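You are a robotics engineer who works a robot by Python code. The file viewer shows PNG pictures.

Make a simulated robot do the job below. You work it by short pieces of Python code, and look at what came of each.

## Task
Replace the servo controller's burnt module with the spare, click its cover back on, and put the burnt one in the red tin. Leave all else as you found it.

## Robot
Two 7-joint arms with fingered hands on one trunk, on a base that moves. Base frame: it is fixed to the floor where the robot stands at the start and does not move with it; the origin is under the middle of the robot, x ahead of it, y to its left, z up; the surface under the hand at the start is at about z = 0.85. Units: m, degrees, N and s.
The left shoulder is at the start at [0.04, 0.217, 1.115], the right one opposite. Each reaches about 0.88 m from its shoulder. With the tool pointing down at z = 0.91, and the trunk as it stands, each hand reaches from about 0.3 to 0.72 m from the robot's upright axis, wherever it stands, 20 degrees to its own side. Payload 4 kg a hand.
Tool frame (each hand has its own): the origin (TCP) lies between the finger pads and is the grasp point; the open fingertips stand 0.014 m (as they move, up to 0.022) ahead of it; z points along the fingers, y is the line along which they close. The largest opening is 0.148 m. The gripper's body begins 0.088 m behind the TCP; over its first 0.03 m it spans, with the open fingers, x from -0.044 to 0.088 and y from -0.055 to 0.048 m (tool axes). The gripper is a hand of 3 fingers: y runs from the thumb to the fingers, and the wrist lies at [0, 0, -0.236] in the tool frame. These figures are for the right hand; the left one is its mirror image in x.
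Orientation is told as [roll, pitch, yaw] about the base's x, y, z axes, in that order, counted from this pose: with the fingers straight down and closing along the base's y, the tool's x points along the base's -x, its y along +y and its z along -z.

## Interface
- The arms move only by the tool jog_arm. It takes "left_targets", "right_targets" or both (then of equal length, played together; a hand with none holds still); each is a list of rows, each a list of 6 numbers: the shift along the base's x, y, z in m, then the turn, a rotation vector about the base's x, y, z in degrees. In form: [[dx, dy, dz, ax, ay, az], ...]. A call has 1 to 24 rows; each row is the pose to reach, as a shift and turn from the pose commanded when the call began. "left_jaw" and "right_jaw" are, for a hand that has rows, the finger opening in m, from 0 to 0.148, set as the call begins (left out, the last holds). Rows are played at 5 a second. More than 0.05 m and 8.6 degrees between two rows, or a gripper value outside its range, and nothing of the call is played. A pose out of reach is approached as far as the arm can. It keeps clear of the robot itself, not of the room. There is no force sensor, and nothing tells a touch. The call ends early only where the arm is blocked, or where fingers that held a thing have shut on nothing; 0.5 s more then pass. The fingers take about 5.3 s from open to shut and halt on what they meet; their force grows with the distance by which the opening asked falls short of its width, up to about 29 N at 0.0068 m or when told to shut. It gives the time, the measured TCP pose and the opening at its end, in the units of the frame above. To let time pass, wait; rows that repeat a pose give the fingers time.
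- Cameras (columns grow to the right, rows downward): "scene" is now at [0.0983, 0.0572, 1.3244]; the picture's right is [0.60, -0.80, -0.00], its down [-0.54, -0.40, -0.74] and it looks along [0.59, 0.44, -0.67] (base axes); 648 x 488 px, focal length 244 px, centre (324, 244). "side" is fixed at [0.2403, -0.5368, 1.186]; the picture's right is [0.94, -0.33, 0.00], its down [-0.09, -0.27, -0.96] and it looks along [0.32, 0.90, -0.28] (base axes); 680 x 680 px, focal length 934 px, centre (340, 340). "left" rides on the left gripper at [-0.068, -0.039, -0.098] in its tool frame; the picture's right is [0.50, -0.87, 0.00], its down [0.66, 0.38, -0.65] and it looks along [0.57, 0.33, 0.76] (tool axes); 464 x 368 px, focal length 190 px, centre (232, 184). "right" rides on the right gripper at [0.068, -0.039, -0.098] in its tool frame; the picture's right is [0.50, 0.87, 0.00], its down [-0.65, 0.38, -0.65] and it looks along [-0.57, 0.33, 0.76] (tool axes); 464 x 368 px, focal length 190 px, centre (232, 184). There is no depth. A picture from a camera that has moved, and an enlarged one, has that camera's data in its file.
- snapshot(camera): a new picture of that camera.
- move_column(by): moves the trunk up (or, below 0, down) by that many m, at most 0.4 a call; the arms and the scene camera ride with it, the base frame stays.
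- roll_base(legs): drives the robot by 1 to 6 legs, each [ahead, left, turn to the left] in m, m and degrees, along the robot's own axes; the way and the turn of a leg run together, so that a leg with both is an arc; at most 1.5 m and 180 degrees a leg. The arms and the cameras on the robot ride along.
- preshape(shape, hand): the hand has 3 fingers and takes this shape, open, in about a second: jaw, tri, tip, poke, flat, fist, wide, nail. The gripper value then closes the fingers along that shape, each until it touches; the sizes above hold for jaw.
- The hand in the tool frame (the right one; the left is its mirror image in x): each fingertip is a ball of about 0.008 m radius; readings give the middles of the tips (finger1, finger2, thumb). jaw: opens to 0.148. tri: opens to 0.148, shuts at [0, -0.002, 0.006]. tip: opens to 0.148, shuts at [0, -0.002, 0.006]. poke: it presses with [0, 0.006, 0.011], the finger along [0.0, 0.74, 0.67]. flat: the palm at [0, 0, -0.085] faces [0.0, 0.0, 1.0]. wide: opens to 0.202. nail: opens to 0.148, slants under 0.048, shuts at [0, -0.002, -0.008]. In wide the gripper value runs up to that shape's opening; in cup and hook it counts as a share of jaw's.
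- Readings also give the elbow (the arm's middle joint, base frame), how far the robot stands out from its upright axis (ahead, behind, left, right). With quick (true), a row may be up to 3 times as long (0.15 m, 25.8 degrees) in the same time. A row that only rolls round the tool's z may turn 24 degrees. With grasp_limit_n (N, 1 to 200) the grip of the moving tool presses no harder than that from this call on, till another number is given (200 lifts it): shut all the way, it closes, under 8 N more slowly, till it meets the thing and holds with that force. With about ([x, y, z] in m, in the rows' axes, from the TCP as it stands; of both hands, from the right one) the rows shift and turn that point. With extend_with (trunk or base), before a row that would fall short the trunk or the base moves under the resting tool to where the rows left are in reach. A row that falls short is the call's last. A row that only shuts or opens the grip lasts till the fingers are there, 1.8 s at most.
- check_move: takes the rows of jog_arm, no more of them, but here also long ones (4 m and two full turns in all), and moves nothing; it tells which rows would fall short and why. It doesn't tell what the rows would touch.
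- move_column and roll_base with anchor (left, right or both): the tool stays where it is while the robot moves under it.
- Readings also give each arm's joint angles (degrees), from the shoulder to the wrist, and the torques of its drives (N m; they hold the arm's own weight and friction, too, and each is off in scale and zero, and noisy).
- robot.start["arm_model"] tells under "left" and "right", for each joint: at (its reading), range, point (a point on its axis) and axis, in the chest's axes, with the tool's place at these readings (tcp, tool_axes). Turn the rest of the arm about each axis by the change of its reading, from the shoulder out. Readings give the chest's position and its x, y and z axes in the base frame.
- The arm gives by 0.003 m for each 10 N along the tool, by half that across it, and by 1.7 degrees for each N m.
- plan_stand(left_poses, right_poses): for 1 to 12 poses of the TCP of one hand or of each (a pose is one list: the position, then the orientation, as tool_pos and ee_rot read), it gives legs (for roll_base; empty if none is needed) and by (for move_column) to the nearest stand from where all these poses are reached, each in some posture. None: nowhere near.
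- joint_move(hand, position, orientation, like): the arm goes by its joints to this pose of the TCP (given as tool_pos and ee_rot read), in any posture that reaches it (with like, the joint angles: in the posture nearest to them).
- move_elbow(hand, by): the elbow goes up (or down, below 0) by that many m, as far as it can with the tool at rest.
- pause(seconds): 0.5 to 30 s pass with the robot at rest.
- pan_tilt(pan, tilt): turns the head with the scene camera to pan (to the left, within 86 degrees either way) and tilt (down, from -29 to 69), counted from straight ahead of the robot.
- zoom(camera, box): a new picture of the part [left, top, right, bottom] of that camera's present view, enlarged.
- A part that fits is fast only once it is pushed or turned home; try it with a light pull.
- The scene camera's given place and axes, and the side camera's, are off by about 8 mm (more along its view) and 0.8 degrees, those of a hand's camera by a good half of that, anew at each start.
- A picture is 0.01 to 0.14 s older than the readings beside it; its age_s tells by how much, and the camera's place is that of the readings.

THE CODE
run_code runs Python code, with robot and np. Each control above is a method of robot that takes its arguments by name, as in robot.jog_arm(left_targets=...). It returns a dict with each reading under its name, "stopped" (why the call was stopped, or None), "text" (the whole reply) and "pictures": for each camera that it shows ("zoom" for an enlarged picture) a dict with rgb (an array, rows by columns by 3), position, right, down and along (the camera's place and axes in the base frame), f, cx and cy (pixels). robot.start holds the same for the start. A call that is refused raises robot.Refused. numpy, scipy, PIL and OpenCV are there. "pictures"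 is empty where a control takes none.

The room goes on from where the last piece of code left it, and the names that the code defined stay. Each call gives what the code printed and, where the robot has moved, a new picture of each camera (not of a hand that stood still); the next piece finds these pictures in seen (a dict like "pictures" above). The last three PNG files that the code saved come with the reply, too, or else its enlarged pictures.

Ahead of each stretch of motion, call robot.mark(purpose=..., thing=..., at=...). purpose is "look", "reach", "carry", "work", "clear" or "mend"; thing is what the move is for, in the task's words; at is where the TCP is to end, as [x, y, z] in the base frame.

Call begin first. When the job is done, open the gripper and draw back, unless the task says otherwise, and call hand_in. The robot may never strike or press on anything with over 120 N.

Request:
begin()

```text
The code runs in /workdir/runs/start0.
t: 0.0
left_tool_pos: [0.1646, 0.5876, 1.0239]
left_ee_rot: [0.0, 0.2, 0.0]
left_finger_gap: 0.1479
left_shape: jaw
left_fingertips: [[-0.071, 0.0418, 0.007], [0.0703, 0.0412, 0.0058], [0.0, -0.082, 0.0057]]
left_joint angles: [103.1, 24.3, 67.1, 112.1, 27.5, 126.5, 84.7]
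left_joint torques: [13.1, -1.18, -6.41, -1.66, 0.18, 0.02, 0.0]
left_elbow: [0.3499, 0.3916, 1.2003]
right_tool_pos: [0.3831, 0.0344, 1.096]
right_ee_rot: [0.0, 0.2, 0.1]
right_finger_gap: 0.1482
right_shape: jaw
right_fingertips: [[0.0706, 0.0414, 0.0061], [-0.0707, 0.0409, 0.0055], [-0.0004, -0.0822, 0.0057]]
right_joint angles: [111.3, 7.7, -74.7, 98.0, -113.6, 130.8, 138.6]
right_joint torques: [15.66, 1.25, 4.69, -0.78, 0.05, -0.01, 0.13]
right_elbow: [0.379, -0.2355, 1.2533]
trunk travel left (down, up): [-0.285, 0.221]
robot x, y, heading: [0.0002, -0.0008, -0.0]
stands out: [0.464, 0.276, 0.644, 0.294]
chest position: [0.0048, 0.0017, 1.1148]
chest axes: [[1.0, 0.0, -0.004], [0.0, 1.0, -0.0019], [0.004, 0.0019, 1.0]]
head pan, tilt: [36.9, 42.2]
at 0 s; pictures: scene, right, left, side
```

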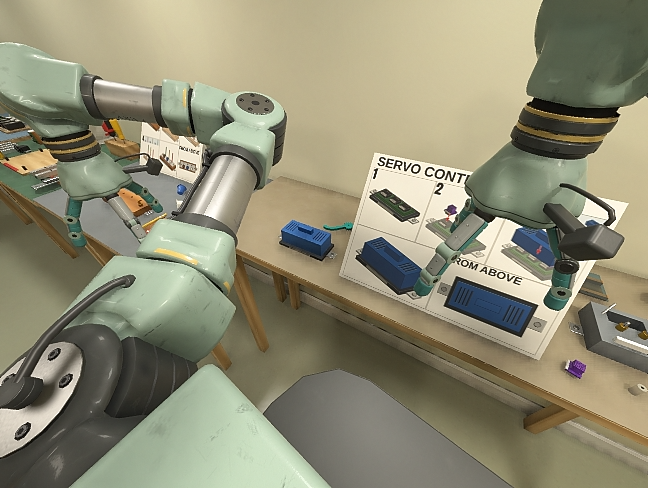

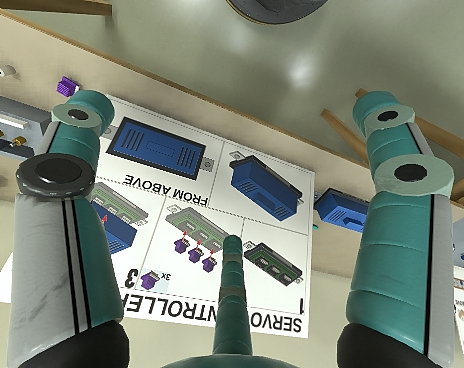

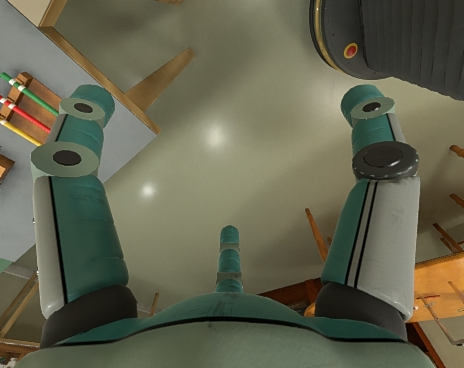

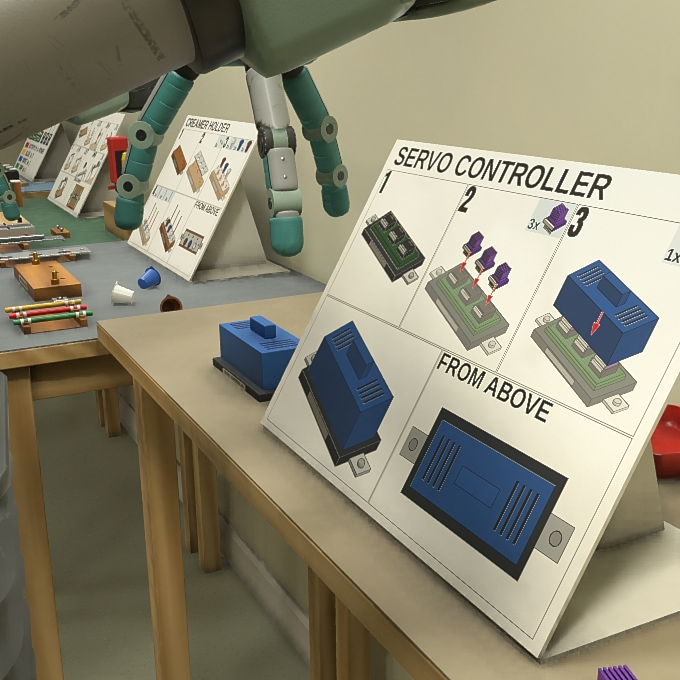

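```python
from PIL import Image
import os
print(os.getcwd())
print(robot.start.keys())
def sv(p,name):
    Image.fromarray(np.asarray(p['rgb']).astype(np.uint8)).save(name)
r=robot.zoom(camera="side", box=[330,120,680,470]); sv(r['pictures']['zoom'],'a.png'); print(r['text'])
r=robot.zoom(camera="side", box=[190,290,330,430]); sv(r['pictures']['zoom'],'b.png')
r=robot.zoom(camera="scene", box=[260,190,380,280]); sv(r['pictures']['zoom'],'c.png')
print({k:(v if k!='rgb' else v.shape) for k,v in r['pictures']['zoom'].items()})
print(robot.start['arm_model'])
```

```text
/workdir/runs/start0
dict_keys(['stopped', 'text', 't', 'left_tool_pos', 'left_ee_rot', 'left_finger_gap', 'left_shape', 'left_fingertips', 'left_joint angles', 'left_joint torques', 'left_elbow', 'right_tool_pos', 'right_ee_rot', 'right_finger_gap', 'right_shape', 'right_fingertips', 'right_joint angles', 'right_joint torques', 'right_elbow', 'trunk travel left (down, up)', 'robot x, y, heading', 'stands out', 'chest position', 'chest axes', 'head pan, tilt', 'pictures', 'arm_model'])
1.94 times; it has an f, cx and cy of its own
{'position': array([0.0983, 0.0572, 1.3244]), 'right': array([ 0.6002, -0.7999, -0.0009]), 'down': array([-0.5399, -0.4043, -0.7383]), 'along': array([ 0.5902,  0.4436, -0.6745]), 'f': 1316.3, 'cx': 345.6, 'cy': 292.6, 'age_s': 0.026, 'rgb': (488, 648, 3)}
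{'left': {'at': [103.14, 24.29, 67.09, 112.08, 27.46, 126.46, 84.72], 'range': [[-66.0, 170.0], [-23.0, 147.0], [-147.0, 147.0], [2.0, 144.0], [-164.0, 164.0], [-164.0, 164.0], [-172.0, 172.0]], 'point': [[0.0356, 0.1443, 0.0012], [0.0356, 0.2145, 0.0014], [0.1327, 0.2595, 0.0245], [0.3456, 0.3898, 0.0874], [0.2978, 0.4661, 0.1136], [0.1545, 0.5838, 0.1499], [0.1549, 0.5839, 0.0949]], 'axis': [[0.0, -1.0, -0.0019], [-0.2311, -0.0018, 0.9729], [-0.8868, -0.411, -0.2114], [-0.0571, -0.3566, 0.9325], [0.7583, -0.623, -0.1918], [0.0761, -0.8636, 0.4984], [-0.0069, -0.0027, 1.0]], 'slides': [False, False, False, False, False, False, False], 'tcp': [0.1562, 0.5844, -0.0858], 'tool_axes': [[-1.0, 0.0001, -0.0069], [0.0, 1.0, 0.0027], [0.0069, 0.0027, -1.0]]}, 'right': {'at': [111.28, 7.67, -74.68, 97.95, -113.56, 130.77, 138.62], 'range': [[-66.0, 170.0], [-23.0, 147.0], [-147.0, 147.0], [2.0, 144.0], [-164.0, 164.0], [-164.0, 164.0], [-172.0, 172.0]], 'point': [[0.0356, -0.1485, 0.0007], [0.0356, -0.2186, 0.0006], [0.1366, -0.2333, 0.0404], [0.373, -0.2389, 0.1421], [0.3912, -0.1532, 0.1756], [0.3714, 0.029, 0.2212], [0.3718, 0.0292, 0.1662]], 'axis': [[0.0, -1.0, -0.0019], [0.3667, 0.0017, -0.9303], [0.922, -0.1341, 0.3632], [-0.3865, -0.2635, 0.8839], [-0.105, 0.9647, 0.2417], [-0.646, 0.5742, -0.503], [0.0069, 0.003, -1.0]], 'slides': [False, False, False, False, False, False, False], 'tcp': [0.373, 0.0297, -0.0145], 'tool_axes': [[-1.0, 0.0004, -0.0069], [0.0004, 1.0, 0.003], [0.0069, 0.003, -1.0]]}}
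at 0 s; pictures: a.png, b.png, c.png
```

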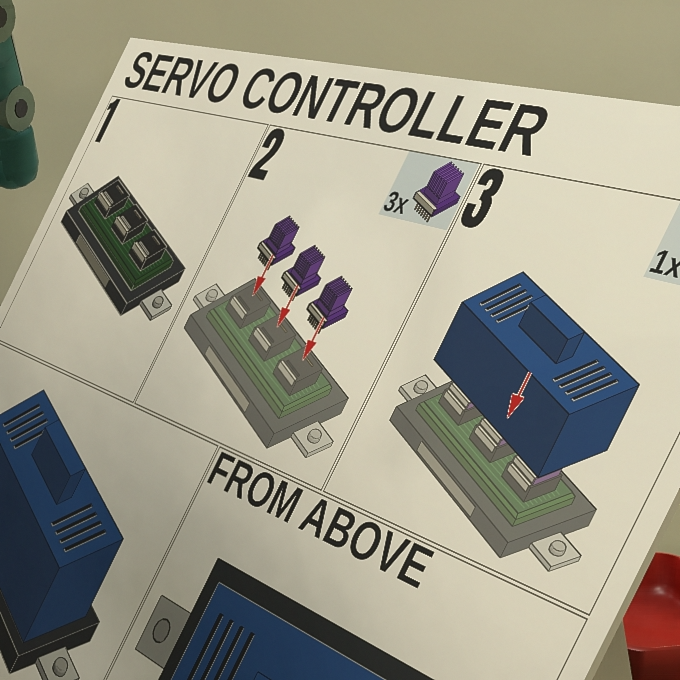

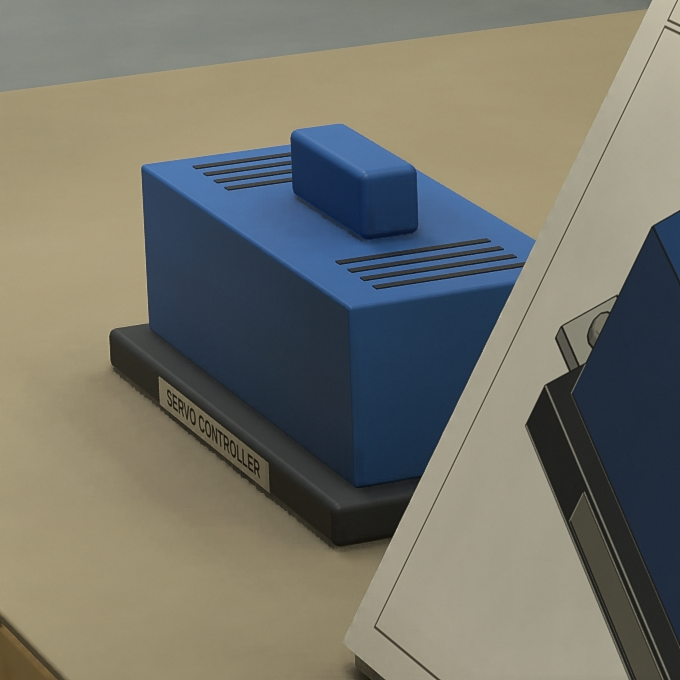

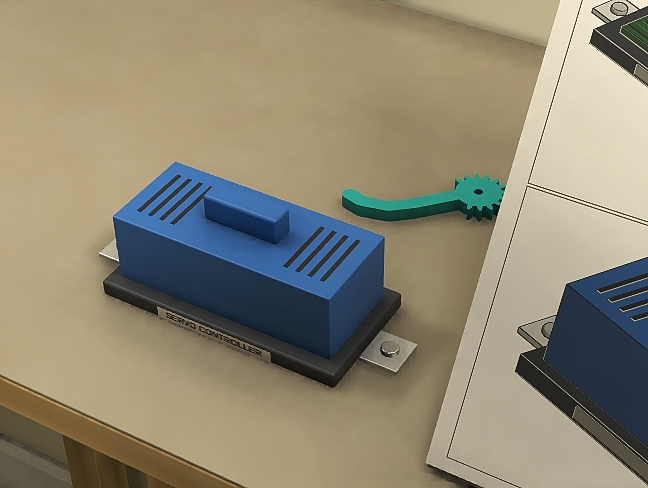

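```python
r=robot.zoom(camera="scene", box=[520,280,648,420]); sv(r['pictures']['zoom'],'a.png')
r=robot.zoom(camera="right", box=[0,50,130,180]); sv(r['pictures']['zoom'],'b.png')
r=robot.zoom(camera="right", box=[40,65,90,105]); sv(r['pictures']['zoom'],'c.png')
S0=robot.start['pictures']
for k,p in S0.items(): print(k,{a:(v if a!='rgb' else v.shape) for a,v in p.items()})
```

```text
scene {'position': array([0.0983, 0.0572, 1.3244]), 'right': array([ 0.6002, -0.7999, -0.0009]), 'down': array([-0.5399, -0.4043, -0.7383]), 'along': array([ 0.5902,  0.4436, -0.6745]), 'f': 243.8, 'cx': 324.0, 'cy': 244.0, 'age_s': 0.026, 'rgb': (488, 648, 3)}
right {'position': array([ 0.3146, -0.0059,  1.1931]), 'right': array([-5.002e-01,  8.659e-01,  4.000e-04]), 'down': array([0.6553, 0.3783, 0.6538]), 'along': array([ 0.566 ,  0.3273, -0.7567]), 'f': 189.8, 'cx': 232.0, 'cy': 184.0, 'age_s': 0.036, 'rgb': (368, 464, 3)}
left {'position': array([0.2334, 0.5486, 1.1222]), 'right': array([-0.4995, -0.8663,  0.0022]), 'down': array([-0.6541,  0.3788,  0.6547]), 'along': array([-0.5681,  0.3256, -0.7559]), 'f': 189.8, 'cx': 232.0, 'cy': 184.0, 'age_s': 0.026, 'rgb': (368, 464, 3)}
side {'position': array([ 0.2403, -0.5368,  1.186 ]), 'right': array([ 0.943 , -0.3329,  0.    ]), 'down': array([-0.0945, -0.2677, -0.9588]), 'along': array([ 0.3192,  0.9041, -0.2839]), 'f': 934.1, 'cx': 340.0, 'cy': 340.0, 'age_s': 0.068, 'rgb': (680, 680, 3)}
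at 0 s; pictures: a.png, b.png, c.png
```

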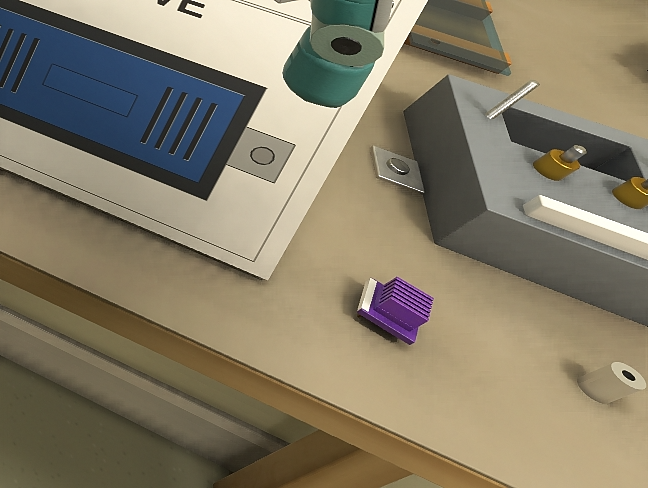

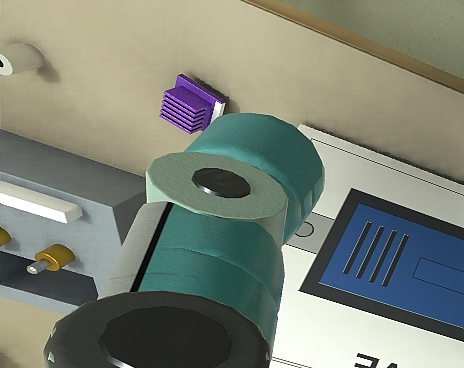

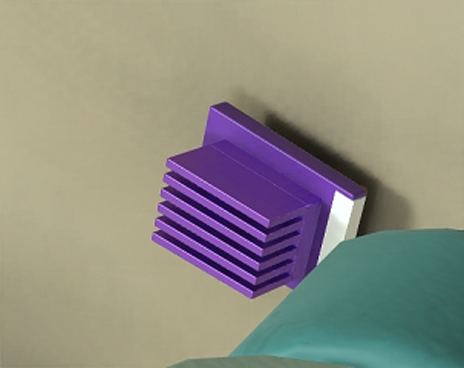

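```python
def ray(p,u,v):
    d=np.array(p['along'])+np.array(p['right'])*(u-p['cx'])/p['f']+np.array(p['down'])*(v-p['cy'])/p['f']
    return np.array(p['position']),d/np.linalg.norm(d)
def onz(p,u,v,z):
    o,d=ray(p,u,v); return o+d*(z-o[2])/d[2]
def proj(p,X):
    X=np.array(X)-np.array(p['position']); a=X@np.array(p['along'])
    return np.array([p['cx']+p['f']*(X@np.array(p['right']))/a, p['cy']+p['f']*(X@np.array(p['down']))/a])
def tri(*obs):
    A=np.zeros((3,3));b=np.zeros(3);R=[]
    for p,u,v in obs:
        o,d=ray(p,u,v);M=np.eye(3)-np.outer(d,d);A+=M;b+=M@o;R.append((o,M))
    X=np.linalg.solve(A,b)
    return X,[round(float(np.linalg.norm(M@(X-o))),4) for o,M in R]
def Z(cam,box,name=None):
    p=robot.zoom(camera=cam,box=list(box))['pictures']['zoom']
    if name: sv(p,name)
    return p
np.set_printoptions(precision=4,suppress=True)
zs=Z('side',[190,290,330,430]); zc=Z('scene',[260,190,380,280])
print('cover top near-left', tri((zs,143,166),(zc,113,216)))
print('cover top near-right', tri((zs,351,308),(zc,331,299)))
print('cover bot near-right', tri((zs,357,487),(zc,331,358)))
print('base bot near-right', tri((zs,338,546),(zc,334,387)))
print('base bot near-left', tri((zs,110,366),(zc,104,294)))
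print('handle top near-left', tri((zs,292,131),(zc,204,197)))
print('handle top near-right', tri((zs,364,175),(zc,276,222)))
print('handle top far-right', tri((zs,416,167),(zc,289,207)))
sc,sd,rc=S0['scene'],S0['side'],S0['right']
print('board BL', tri((sd,262,423),(sc,339,276),(rc,314,171)))
print('board TL', tri((sd,397,140),(sc,374,153),(rc,309,338)))
print('board BR', tri((sd,539,657),(sc,540,360)))
print('board TR', tri((sc,628,203),(rc,0,275)))
zr=Z('right',[40,65,90,105]); zc2=Z('scene',[520,280,648,420])
print('spare',onz(zc2,390,320,0.86),onz(zr,275,200,0.86))
print('table edge',onz(sd,97,322,.85),onz(sd,480,680,.85),onz(sc,240,252,.85),onz(sc,648,437,.85),onz(sc,280,177,.85),onz(sc,648,280,.85))
print('tin',onz(sd,665,470,.85))
Z('side',[580,370,680,670],'a.png')
Z('scene',[560,220,648,320],'b.png')
Z('right',[295,170,385,245],'c.png');
```

```text
cover top near-left (array([0.4478, 0.4668, 0.9016]), [0.0033, 0.0033])
cover top near-right (array([0.4637, 0.3387, 0.903 ]), [0.0033, 0.0033])
cover bot near-right (array([0.4638, 0.339 , 0.8633]), [0.0036, 0.0036])
base bot near-right (array([0.4572, 0.3319, 0.8531]), [0.004, 0.004])
base bot near-left (array([0.4387, 0.4725, 0.8517]), [0.0038, 0.0038])
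handle top near-left (array([0.4732, 0.4256, 0.9178]), [0.0037, 0.0037])
handle top near-right (array([0.4789, 0.3839, 0.9182]), [0.0035, 0.0035])
handle top far-right (array([0.4913, 0.3858, 0.9184]), [0.0033, 0.0033])
board BL (array([0.4416, 0.2692, 0.8579]), [0.0046, 0.0068, 0.0058])
board TL (array([0.5838, 0.2862, 1.1187]), [0.0037, 0.0058, 0.0074])
board BR (array([ 0.4918, -0.1489,  0.8646]), [0.0046, 0.0046])
board TR (array([ 0.8352, -0.1955,  1.0391]), [0.0022, 0.0022])
spare [ 0.5016 -0.2001  0.86  ] [ 0.5153 -0.1911  0.86  ]
table edge [0.3361 0.7239 0.85  ] [ 0.4665 -0.135   0.85  ] [0.3467 0.5367 0.85  ] [ 0.4599 -0.2965  0.85  ] [0.7325 0.7607 0.85  ] [ 0.8891 -0.3534  0.85  ]
tin [0.7509 0.0678 0.85  ]
at 0 s; pictures: a.png, b.png, c.png
```

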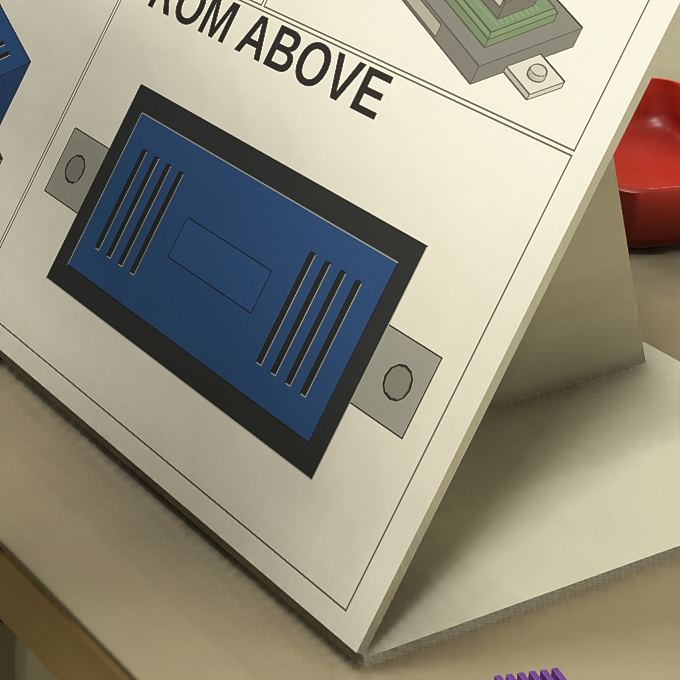

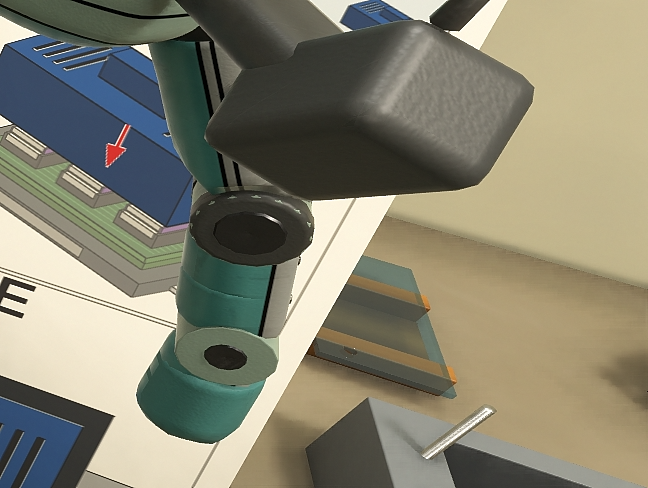

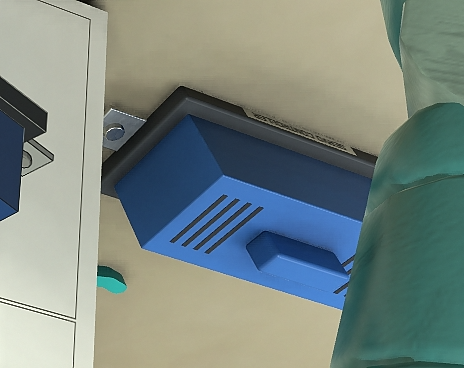

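```python
zs_f=Z('side',[100,60,360,320],'a.png')
zc_sp=Z('scene',[555,352,597,384],'b.png')
zs_sp=Z('side',[585,620,645,680],'c.png')
```

```text
at 0 s; pictures: a.png, b.png, c.png
```

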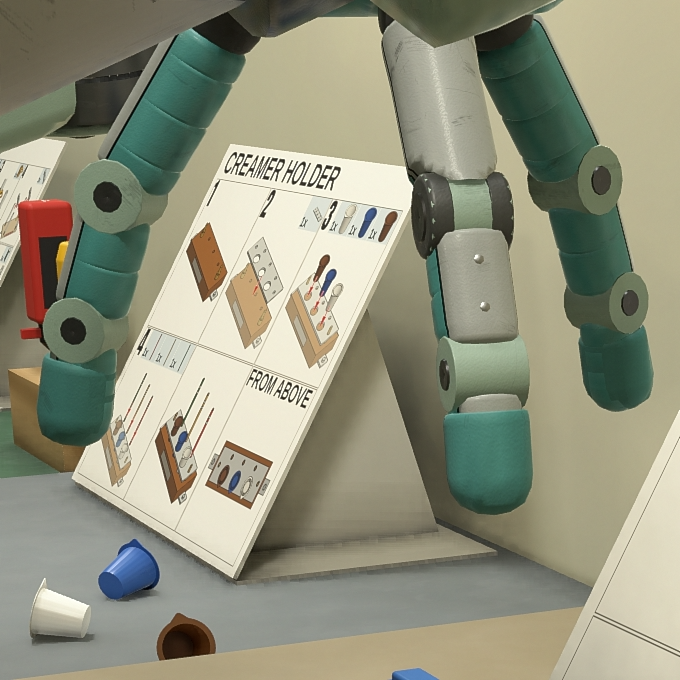

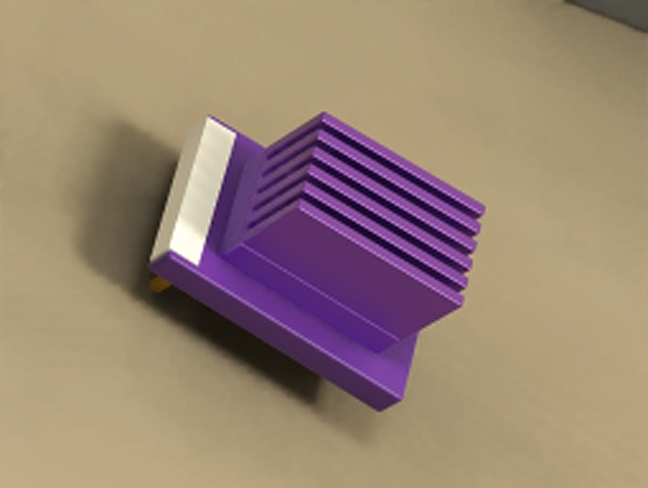

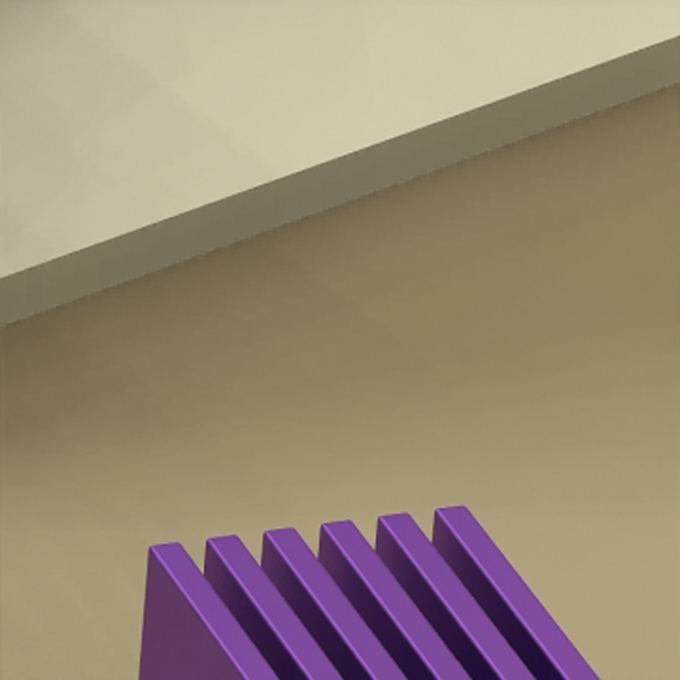

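```python
zc_f=Z('scene',[400,200,590,343],'a.png')
zr_t=Z('right',[192,215,272,279],'b.png')
zc_l=Z('scene',[40,170,180,275],'c.png')
```

```text
at 0 s; pictures: a.png, b.png, c.png
```

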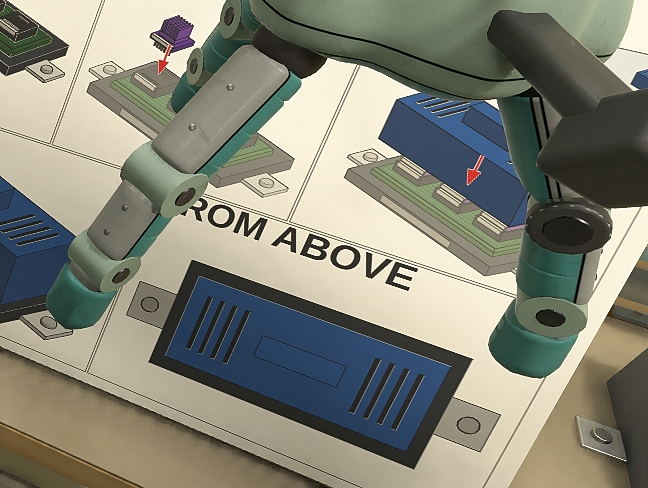

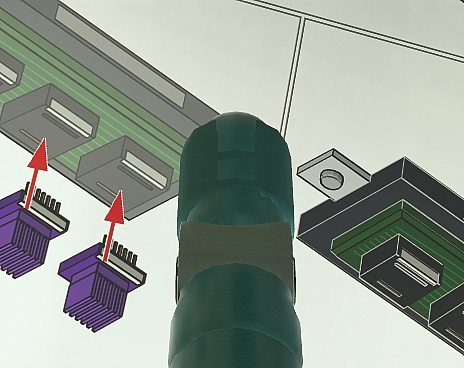

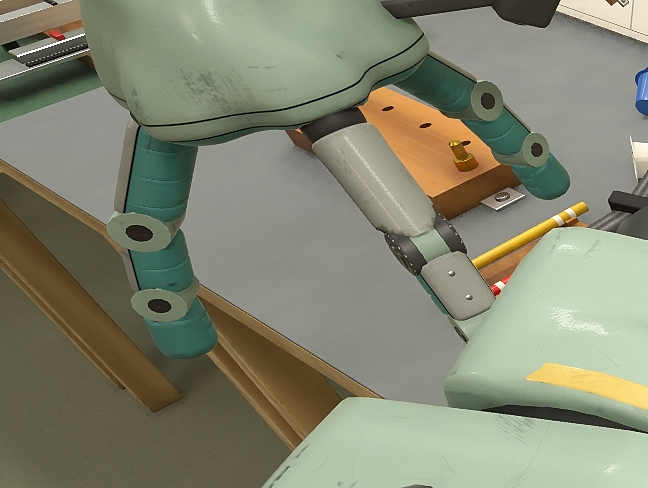

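```python
Z('right',[160,205,240,280],'a.png')
Z('side',[420,225,530,335],'b.png')
Z('side',[355,205,435,285],'c.png');
```

```text
at 0 s; pictures: a.png, b.png, c.png
```

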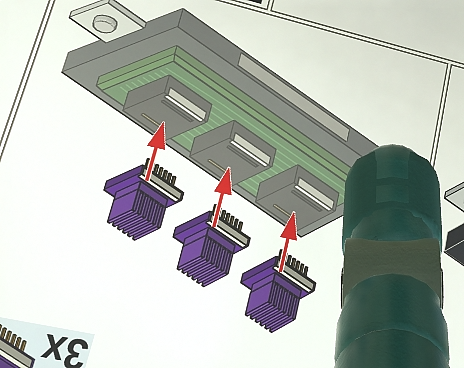

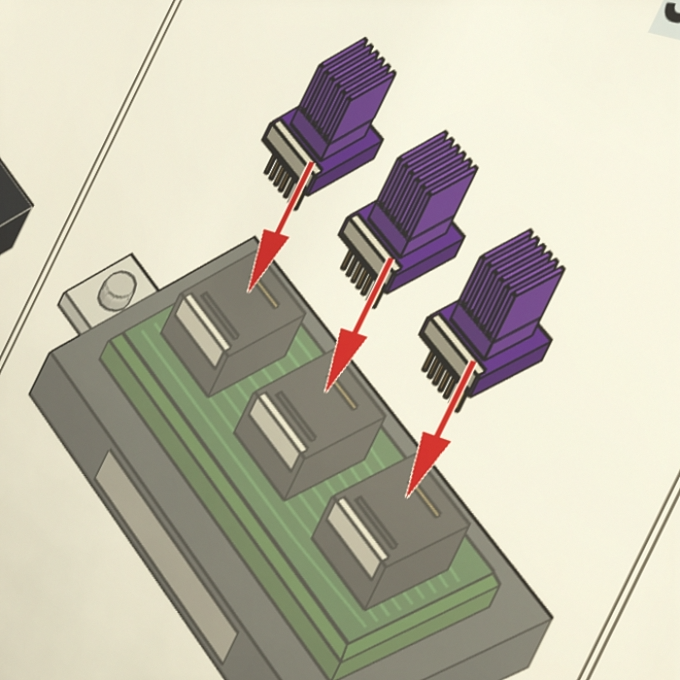

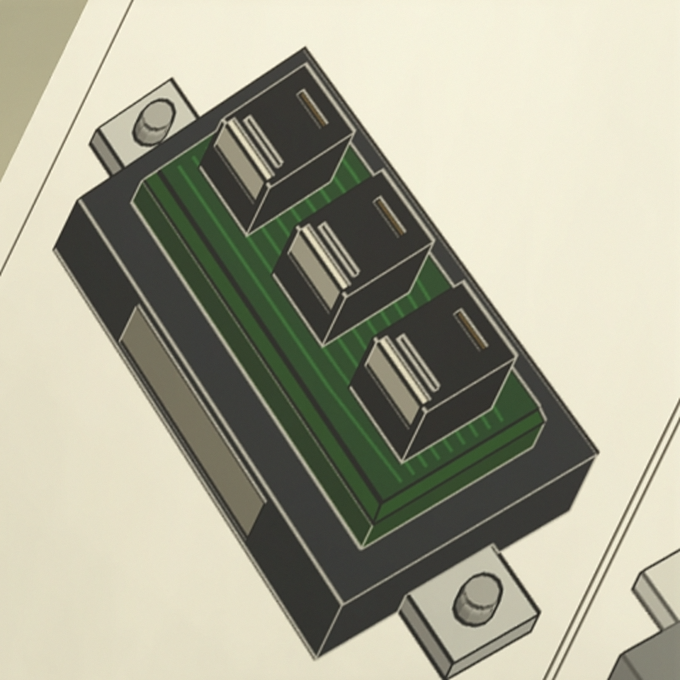

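```python
Z('side',[525,190,585,250],'a.png')
Z('right',[130,260,180,300],'b.png')
Z('right',[240,235,310,290],'c.png')
print('fin top front-left(+y)',tri((zc_sp,300,203),(zs_sp,149,547),(zr,268,222)))
print('fin top back-left',tri((zc_sp,324,112),(zs_sp,465,506),(zr,251,298)))
print('fin top front-right',tri((zc_sp,463,303),(zr,167,161)))
print('fin top back-right',tri((zc_sp,486,208),(zr,152,238)))
for z in [0.878,0.882]:
    P=[onz(zc_sp,*q,z) for q in [(300,203),(324,112),(486,208),(463,303)]]
    print(z,P,np.linalg.norm(P[0]-P[1]),np.linalg.norm(P[1]-P[2]),np.degrees(np.arctan2(*(P[0]-P[3])[[1,0]])))
    P=[onz(zr,*q,z) for q in [(268,222),(251,298),(152,238),(167,161)]]
    print(z,P,np.linalg.norm(P[0]-P[1]),np.linalg.norm(P[1]-P[2]),np.degrees(np.arctan2(*(P[0]-P[3])[[1,0]])))
```

```text
fin top front-left(+y) (array([ 0.5054, -0.186 ,  0.8796]), [0.0075, 0.0036, 0.0054])
fin top back-left (array([ 0.5206, -0.1885,  0.8795]), [0.0078, 0.0039, 0.0055])
fin top front-right (array([ 0.5347, -0.2272,  0.8341]), [0.0036, 0.0036])
fin top back-right (array([ 0.5541, -0.2321,  0.8304]), [0.0035, 0.0035])
0.878 [array([ 0.4999, -0.1908,  0.878 ]), array([ 0.5144, -0.1931,  0.878 ]), array([ 0.512 , -0.2079,  0.878 ]), array([ 0.4973, -0.2055,  0.878 ])] 0.01470767421413308 0.014982580527117904 80.07171318957255
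0.878 [array([ 0.5089, -0.1821,  0.878 ]), array([ 0.5241, -0.1844,  0.878 ]), array([ 0.5214, -0.1989,  0.878 ]), array([ 0.5066, -0.1965,  0.878 ])] 0.015389623655902638 0.014672737184416107 80.93946477451182
0.882 [array([ 0.4963, -0.1886,  0.882 ]), array([ 0.5107, -0.1909,  0.882 ]), array([ 0.5083, -0.2055,  0.882 ]), array([ 0.4937, -0.2031,  0.882 ])] 0.014575885018665923 0.014848328013434076 80.07171318957259
0.882 [array([ 0.5064, -0.1798,  0.882 ]), array([ 0.5214, -0.1822,  0.882 ]), array([ 0.5188, -0.1964,  0.882 ]), array([ 0.5041, -0.194 ,  0.882 ])] 0.015194261883057147 0.014486475842817639 80.93946477451193
at 0 s; pictures: a.png, b.png, c.png
```

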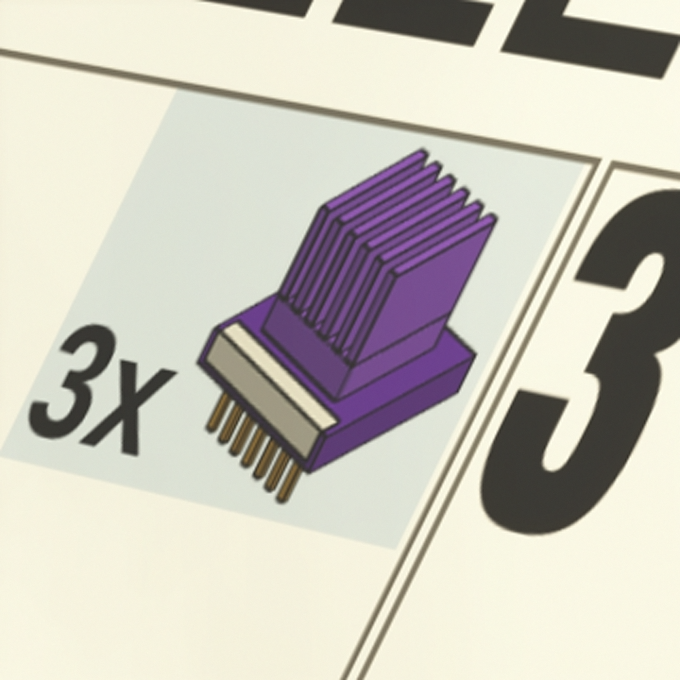

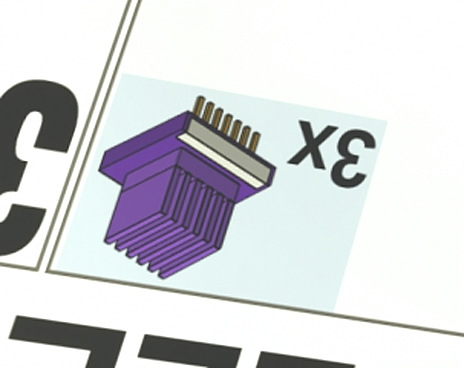

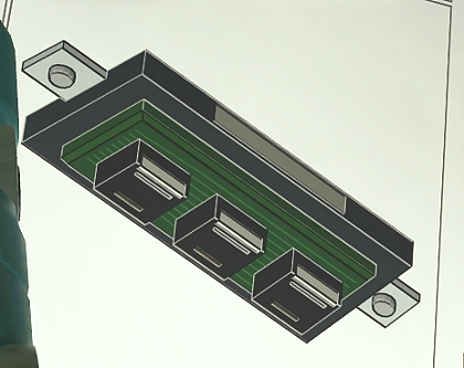

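```python
from scipy.spatial.transform import Rotation as Rot
from scipy.optimize import least_squares
R0=np.diag([-1.,1,-1])
def toolR(rpy): return Rot.from_euler('xyz',rpy,degrees=True).as_matrix()@R0
def tips(st,h): return np.array(st[h+'_tool_pos'])+np.array(st[h+'_fingertips'])@toolR(st[h+'_ee_rot']).T
CAL={k:np.zeros(6) for k in ['scene','side','left','right']}
def cor(p,cam,c=None):
    c=CAL[cam] if c is None else c
    M=np.array([p['right'],p['down'],p['along']]).T
    U,_,Vt=np.linalg.svd(M);M=U@Vt
    M2=M@Rot.from_rotvec(c[3:]).as_matrix()
    q=dict(p);q['position']=np.array(p['position'])+M@c[:3];q['right'],q['down'],q['along']=M2.T
    return q
OBS=[];KNOWN={}
def ob(pid,cam,p,u,v,s=0.0004): OBS.append((pid,cam,{k:p[k] for k in p if k!='rgb'},u,v,s))
def BA(verbose=True,extra=None):
    ids=sorted({o[0] for o in OBS}); cams=list(CAL)
    X0=[]
    for i in ids:
        oo=[(cor(o[2],o[1]),o[3],o[4]) for o in OBS if o[0]==i]
        X0.append(KNOWN[i][0] if i in KNOWN else (tri(*oo)[0] if len(oo)>1 else onz(*oo[0],0.88)))
    def res(x,full=False):
        C={c:x[6*k:6*k+6] for k,c in enumerate(cams)};P=dict(zip(ids,x[24:].reshape(-1,3)));r=[];info=[]
        for pid,cam,p,u,v,s in OBS:
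            q=cor(p,cam,C[cam]);o,d=ray(q,u,v);e=np.cross(P[pid]-o,d);r+=list(e/s);info.append((pid,cam,round(np.linalg.norm(e)*1000,2)))
        for i in KNOWN:
            if i in P: r+=list((P[i]-KNOWN[i][0])/KNOWN[i][1])
        for c in cams:
            k=1 if c in('scene','side') else .55
            r+=list(C[c][:3]/(0.006*k))+list(C[c][3:]/(np.radians(.6)*k))
        if extra: r+=list(extra(P))
        return (C,P,info) if full else np.array(r)
    s=least_squares(res,np.r_[np.concatenate([CAL[c] for c in cams]),np.ravel(X0)],loss='soft_l1',f_scale=2,x_scale=0.001)
    C,P,info=res(s.x,True);CAL.update(C)
    if verbose:
        for c in cams: print(c,C[c][:3]*1000,np.degrees(C[c][3:]))
        print([i for i in info if i[2]>0.5])
    return P
st=robot.start
tr,tl=tips(st,'right'),tips(st,'left')
for n,X in zip(['rf1','rf2','rth'],tr): KNOWN[n]=(X,0.0005)
for n,X in zip(['lf1','lf2','lth'],tl): KNOWN[n]=(X,0.0005)
ob('rf1','side',zs_f,75,413,.001);ob('rf2','side',zs_f,618,381,.001);ob('rth','side',zs_f,488,476,.001)
ob('rf1','scene',zc_f,76,302,.0012);ob('rth','scene',zc_f,528,343,.0012)
ob('lf1','scene',zc_l,548,179,.0015);ob('lf2','scene',zc_l,187,333,.0015)
ob('rf2','right',zr_t,235,157,.001)
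zr_c=Z('right',[295,170,385,245])
for pid,L in {'cTNL':[('side',zs,143,166),('scene',zc,113,216)],
 'cTNR':[('side',zs,351,308),('scene',zc,331,299),('right',zr_c,224,175)],
 'cBNR':[('side',zs,357,487),('scene',zc,331,358),('right',zr_c,189,114)],
 'cTFR':[('scene',zc,384,236),('right',zr_c,142,248)],
 'hTNL':[('side',zs,292,131),('scene',zc,204,197)],
 'hTNR':[('side',zs,364,175),('scene',zc,276,222),('right',zr_c,277,255)],
 'hTFR':[('side',zs,416,167),('scene',zc,289,207),('right',zr_c,259,271)],
 'sFL':[('scene',zc_sp,300,203),('side',zs_sp,149,547),('right',zr,268,222)],
 'sBL':[('scene',zc_sp,324,112),('side',zs_sp,465,506),('right',zr,251,298)],
 'sFR':[('scene',zc_sp,463,303),('right',zr,167,161)],
 'sBR':[('scene',zc_sp,486,208),('right',zr,152,238)]}.items():
    for c,p,u,v in L: ob(pid,c,p,u,v,0.0006)
for c,p,u,v in [('side',sd,397,140),('scene',sc,374,153),('right',rc,309,338)]: ob('bTL',c,p,u,v,.0015)
for c,p,u,v in [('side',zs,343,645),('scene',zc,426,463),('right',zr_c,107,12)]: ob('bBL',c,p,u,v,.0007)
for c,p,u,v in [('side',sd,538,657),('scene',zc2,268,279)]: ob('bBR',c,p,u,v,.001)
P=BA()
for k,v in P.items(): print(k,v)
lp=np.array(st['left_tool_pos'])
for yaw in [-83,-23,37,97]:
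    r=robot.check_move(left_targets=[list(np.array([0.485,0.405,1.0])-lp)+[0,0,yaw],list(np.array([0.485,0.405,.9])-lp)+[0,0,yaw]])
    print(yaw,r['text'])
```

```text
scene [-2.5825  5.1287  3.1671] [ 1.1672 -0.2139 -0.7314]
side [5.088  1.7293 0.9519] [ 0.0607 -0.4802  0.3426]
left [-0. -0. -0.] [0. 0. 0.]
right [0.3878 0.2409 4.375 ] [ 0.4438 -0.2858 -0.4014]
[('rth', 'side', np.float64(0.66)), ('rf1', 'scene', np.float64(0.78)), ('rth', 'scene', np.float64(1.71)), ('lf1', 'scene', np.float64(1.99)), ('lf2', 'scene', np.float64(0.71)), ('rf2', 'right', np.float64(0.88)), ('bTL', 'side', np.float64(0.53)), ('bTL', 'scene', np.float64(0.56)), ('bTL', 'right', np.float64(1.07))]
bBL [0.4434 0.2748 0.8565]
bBR [ 0.4993 -0.14    0.8593]
bTL [0.5908 0.2978 1.1155]
cBNR [0.4657 0.3486 0.8625]
cTFR [0.5206 0.3572 0.9017]
cTNL [0.4486 0.477  0.9014]
cTNR [0.4655 0.3484 0.9024]
hTFR [0.4935 0.3966 0.9178]
hTNL [0.4747 0.4363 0.9174]
hTNR [0.4811 0.3944 0.9175]
lf1 [0.2357 0.6294 1.0168]
lf2 [0.0942 0.6288 1.0183]
rf1 [0.3123 0.0758 1.0901]
rf2 [0.4537 0.0753 1.0901]
rth [ 0.3836 -0.0478  1.0905]
sBL [ 0.5249 -0.1846  0.8781]
sBR [ 0.5227 -0.1994  0.8777]
sFL [ 0.5097 -0.1821  0.8782]
sFR [ 0.5083 -0.1974  0.8771]
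-83 every row is in reach
left fingertips at the last pose, as now bent (base frame): [[0.533, 0.339, 0.896], [0.516, 0.48, 0.896], [0.402, 0.395, 0.896]]
-23 every row is in reach
left fingertips at the last pose, as now bent (base frame): [[0.565, 0.415, 0.896], [0.434, 0.47, 0.896], [0.452, 0.329, 0.896]]
37 every row is in reach
left fingertips at the last pose, as now bent (base frame): [[0.516, 0.48, 0.896], [0.402, 0.395, 0.896], [0.533, 0.339, 0.896]]
97 left hand would fall short: row 1, 2 (row 1: joint 6, 7 at its end (1 is at the shoulder); short by 0.09 m and 23.0 degrees; another posture of the arm reaches the last pose; with extend_with the robot looks for a place from which the rows are in reach)
left fingertips at the last pose, as now bent (base frame): [[0.434, 0.47, 0.896], [0.452, 0.329, 0.896], [0.565, 0.415, 0.896]]
at 0 s; pictures: scene, side, 027_zoom.png
```

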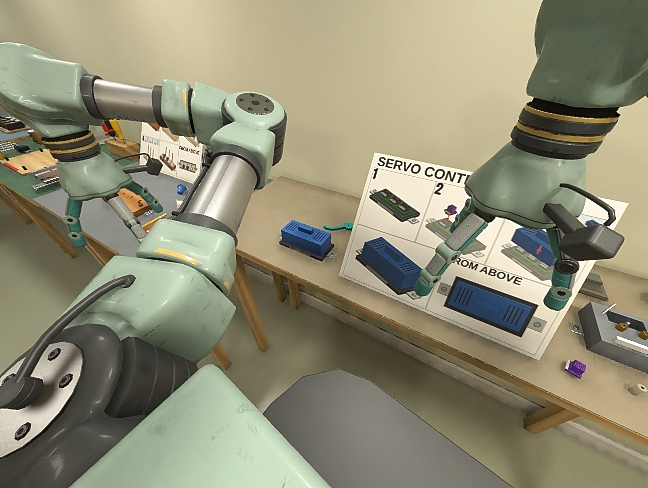

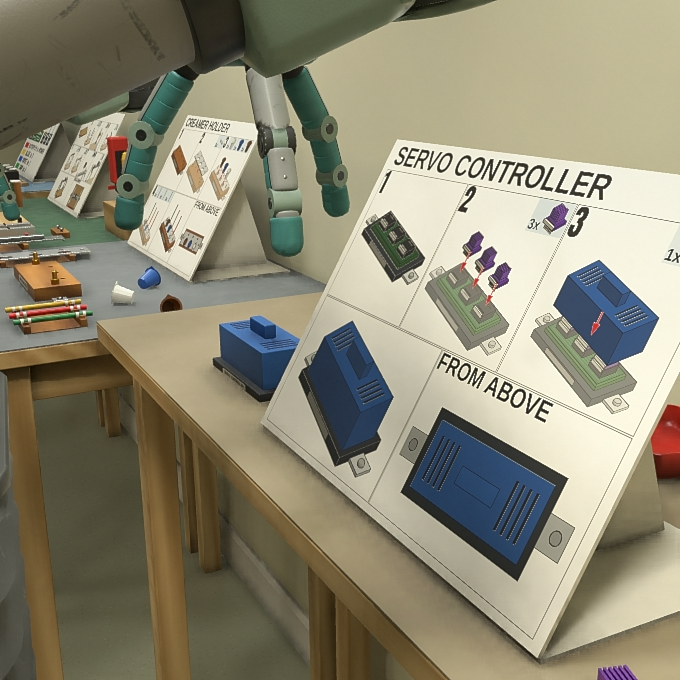

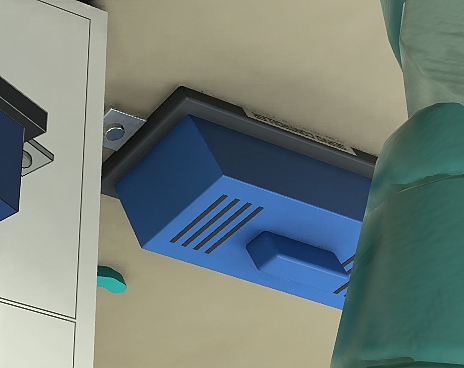

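```python
from scipy.interpolate import PchipInterpolator
ST=dict(robot.start)
def upd(r,show=True):
    ST.update({k:v for k,v in r.items() if k not in('pictures',)})
    if show: print(r['text'])
    return r
def pose(h): return np.array(ST[h+'_tool_pos']),Rot.from_euler('xyz',ST[h+'_ee_rot'],degrees=True)
def rows(h,wps,n=None,vmax=0.04,wmax=7.5,start=None):
    """wps: list of (pos, rpy); smooth rows from the present pose"""
    p0,r0=pose(h) if start is None else start
    K=[np.zeros(6)]
    for p,e in wps:
        rv=K[-1][3:] if e is None else (Rot.from_euler('xyz',e,degrees=True)*r0.inv()).as_rotvec(degrees=True)
        K.append(np.r_[np.array(p)-p0,rv])
    K=np.array(K)
    cost=lambda D:np.maximum(np.linalg.norm(D[:,:3],axis=1)/vmax,np.linalg.norm(D[:,3:],axis=1)/wmax)
    s=np.r_[0,np.cumsum(cost(np.diff(K,axis=0))+1e-6)]
    f=PchipInterpolator(s,K);ss=np.linspace(0,s[-1],600);Q=f(ss)
    L=np.r_[0,np.cumsum(cost(np.diff(Q,axis=0)))]
    if n is None: n=max(2,int(np.ceil(L[-1]/0.78)))
    t=np.linspace(0,1,400);v=np.minimum(1,np.minimum(t,1-t)/0.22);c=np.cumsum(v);c/=c[-1]
    u=np.interp(np.arange(1,n+1)/n,t,c)*L[-1]
    return [[round(float(a),5) for a in q] for q in f(np.interp(u,L,ss))]
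def go(h,wps,jaw=None,n=None,vmax=0.04,wmax=7.5,check=True,**kw):
    R=rows(h,wps,n,vmax,wmax)
    if check:
        c=robot.check_move(**{h+'_targets':R})['text']
        if not c.startswith('every row'): print('NOT MOVED',c); return None
    a={h+'_targets':R}
    if jaw is not None: a[h+'_jaw']=jaw
    return upd(robot.jog_arm(**a,**kw))
robot.mark(purpose="reach",thing="servo controller's cover",at=[0.489,0.4175,0.922])
r=go('left',[([0.40,0.46,1.01],[0,0,-62]),([0.489,0.4175,0.96],[0,0,-82.5])],jaw=0.04,n=18)
```

```text
t: 4.9
left_tool_pos: [0.4865, 0.4166, 0.9623]
left_ee_rot: [-0.1, -0.3, -82.3]
left_finger_gap: 0.0397
left_shape: jaw
left_fingertips: [[-0.024, 0.0139, 0.006], [0.0237, 0.014, 0.0058], [0.0001, -0.0283, 0.0059]]
left_joint angles: [95.4, -14.3, 81.7, 92.4, 41.4, 123.9, 65.6]
left_joint torques: [21.08, 0.62, -7.16, -0.97, 0.06, 0.0, 0.03]
left_elbow: [0.3987, 0.1558, 1.152]
right_tool_pos: [0.3828, 0.034, 1.0959]
right_ee_rot: [-0.1, 0.2, 0.1]
right_finger_gap: 0.1482
right_shape: jaw
right_fingertips: [[0.0706, 0.0414, 0.0061], [-0.0707, 0.0409, 0.0055], [-0.0004, -0.0822, 0.0057]]
right_joint angles: [111.3, 7.5, -74.7, 98.0, -113.5, 130.8, 138.8]
right_joint torques: [15.99, 1.33, 4.53, -0.98, 0.05, -0.01, 0.13]
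right_elbow: [0.3779, -0.2336, 1.2515]
left joints allow a turn about the tool's z of: [290.0, -130.0]
trunk travel left (down, up): [-0.285, 0.221]
robot x, y, heading: [0.0002, -0.0008, -0.0]
stands out: [0.547, 0.276, 0.483, 0.294]
chest position: [0.0055, 0.0013, 1.1151]
chest axes: [[1.0, 0.0, -0.0048], [0.0, 1.0, -0.0007], [0.0048, 0.0007, 1.0]]
head pan, tilt: [36.9, 42.2]
at 5 s; pictures: scene, left, side
```

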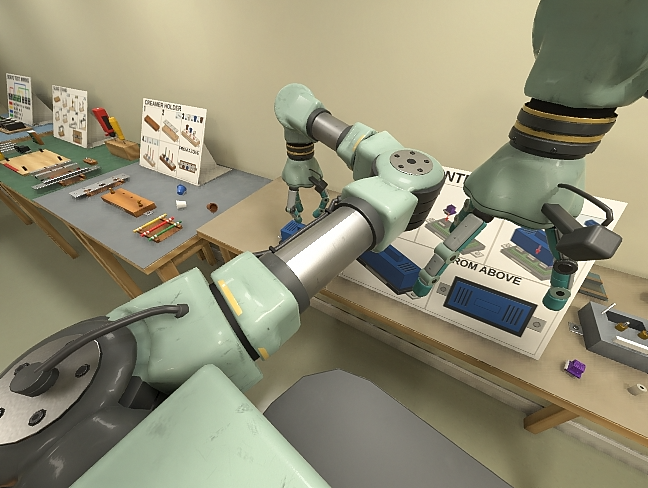

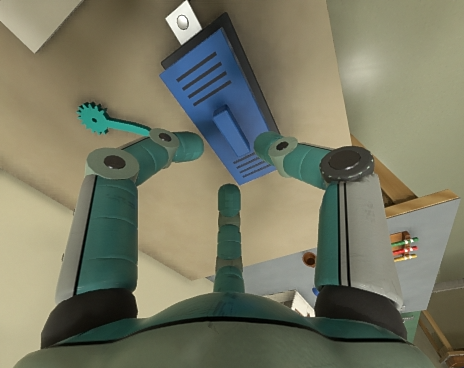

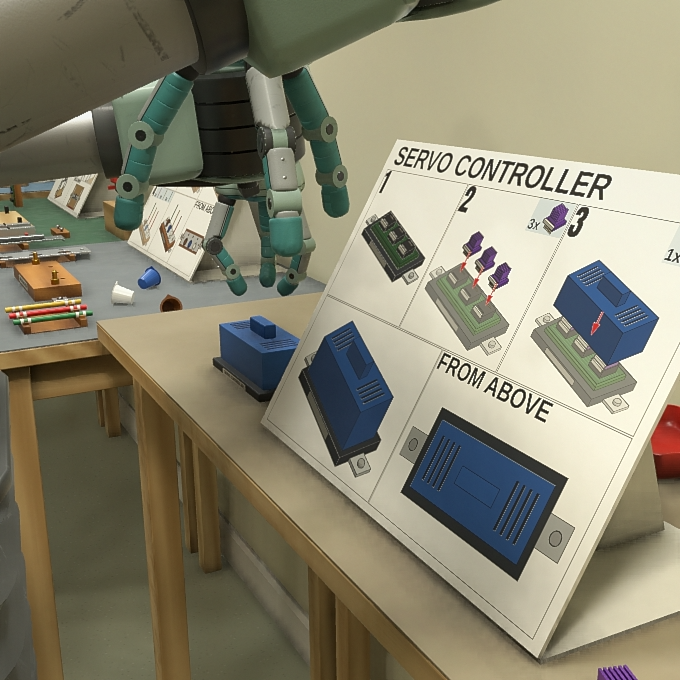

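```python
zl1=Z('left',[140,10,330,200],'a.png')
zs1=Z('side',[200,240,320,360],'b.png')
zl1b=Z('left',[180,95,290,210],'c.png')
L1=seen['left']
for k in ['cTNR','cTFR','cTNL','hTNL','hTNR','hTFR','cBNR']: print(k,proj(cor(zl1,'left'),P[k]),proj(cor(zl1b,'left'),P[k]))
tl1=tips(ST,'left')
for X in tl1: print(X,proj(cor(zs1,'side'),X),proj(cor(zl1b,'left'),X))
```

```text
cTNR [208.7596  50.3027] [ 193.5842 -188.8941]
cTFR [ 90.0519 143.8585] [ -2.5499 -34.3171]
cTNL [334.4529 314.0988] [401.2603 246.9616]
hTNL [267.2094 286.3013] [290.1576 201.0334]
hTNR [218.6588 208.1518] [209.9401  71.9112]
hTFR [192.8326 224.7239] [167.269   99.2925]
cBNR [212.2133  46.342 ] [ 199.2906 -195.4381]
[0.5035 0.3946 0.9564] [478.0225 276.1685] [103.7861 189.0858]
[0.4972 0.4419 0.9564] [380.747 226.942] [222.7821 335.8349]
[0.4584 0.4129 0.9564] [220.2338 274.8968] [347.6727 188.6002]
at 5 s; pictures: a.png, b.png, c.png
```

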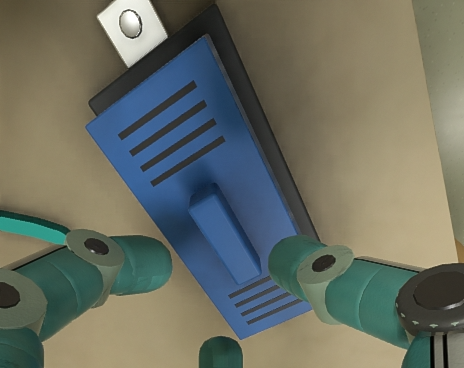

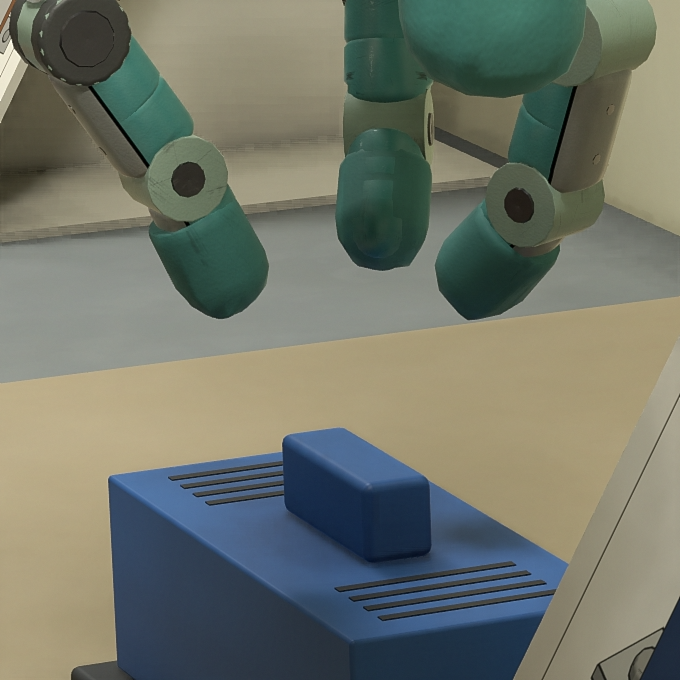

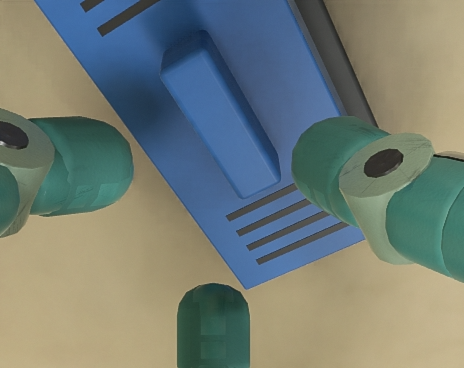

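```python
for n,X,a,b in zip(['l1f1','l1f2','l1th'],tl1,[(479,276),(383,229),(226,275)],[(94,167),(213,315),(331,165)]):
    KNOWN[n]=(X,0.0005); ob(n,'side',zs1,*a,.0006); ob(n,'left',zl1b,*b,.0005)
ob('cTNR','left',zl1,205,36);ob('cTFR','left',zl1,85,126);ob('cTFL','left',zl1b,247,289);ob('cTFL','scene',zc,175,162)
ob('hTNL','left',zl1b,280,181,.0006);ob('hTNR','left',zl1b,203,50,.0006);ob('hTFR','left',zl1b,161,75,.0006)
P=BA()
for k in P:
    if k[0] in 'chs': print(k,P[k])
cc=np.mean([P[k] for k in ['cTNR','cTFR','cTNL','cTFL']],axis=0);print(cc)
d=P['cTNL']-P['cTNR']+P['cTFL']-P['cTFR'];print(np.degrees(np.arctan2(-d[0],d[1])))
q=cor(L1,'left')
for n,uv in {'gear':(94,118),'gear end':(160,135),'stand corner':(35,53),'table corner':(386,207),'table back':(0,170),'table left':(250,265)}.items(): print(n,onz(q,*uv,.853))
```

```text
scene [-3.3275  4.1245  2.9566] [ 1.0154 -0.126  -0.6823]
side [5.648  1.939  0.4983] [ 0.0646 -0.5504  0.4483]
left [ 2.0713  4.4987 -2.1943] [-0.1989  0.2049 -0.1508]
right [0.4362 0.0924 3.4251] [ 0.5329 -0.3011 -0.3931]
[('rth', 'side', np.float64(0.66)), ('rf1', 'scene', np.float64(0.85)), ('rth', 'scene', np.float64(1.81)), ('lf1', 'scene', np.float64(2.06)), ('rf2', 'right', np.float64(1.0)), ('hTNL', 'scene', np.float64(0.59)), ('bTL', 'side', np.float64(0.56)), ('bTL', 'scene', np.float64(0.72)), ('bTL', 'right', np.float64(1.22))]
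cBNR [0.4646 0.3475 0.863 ]
cTFL [0.5013 0.4821 0.9022]
cTFR [0.5187 0.355  0.9031]
cTNL [0.4474 0.4752 0.9021]
cTNR [0.4644 0.3476 0.9027]
hTFR [0.4922 0.3952 0.9183]
hTNL [0.474  0.4351 0.9177]
hTNR [0.4802 0.3935 0.9178]
sBL [ 0.524  -0.1854  0.8783]
sBR [ 0.5219 -0.2004  0.8777]
sFL [ 0.5087 -0.183   0.8784]
sFR [ 0.5074 -0.1983  0.8772]
[0.483  0.415  0.9025]
7.711621617274852
gear [0.633  0.3655 0.853 ]
gear end [0.576 0.411 0.853]
stand corner [0.634  0.2991 0.853 ]
table corner [0.3087 0.6564 0.853 ]
table back [0.814  0.3714 0.853 ]
table left [0.5787 0.7609 0.853 ]
at 5 s; pictures: none, as the robot has not moved
```

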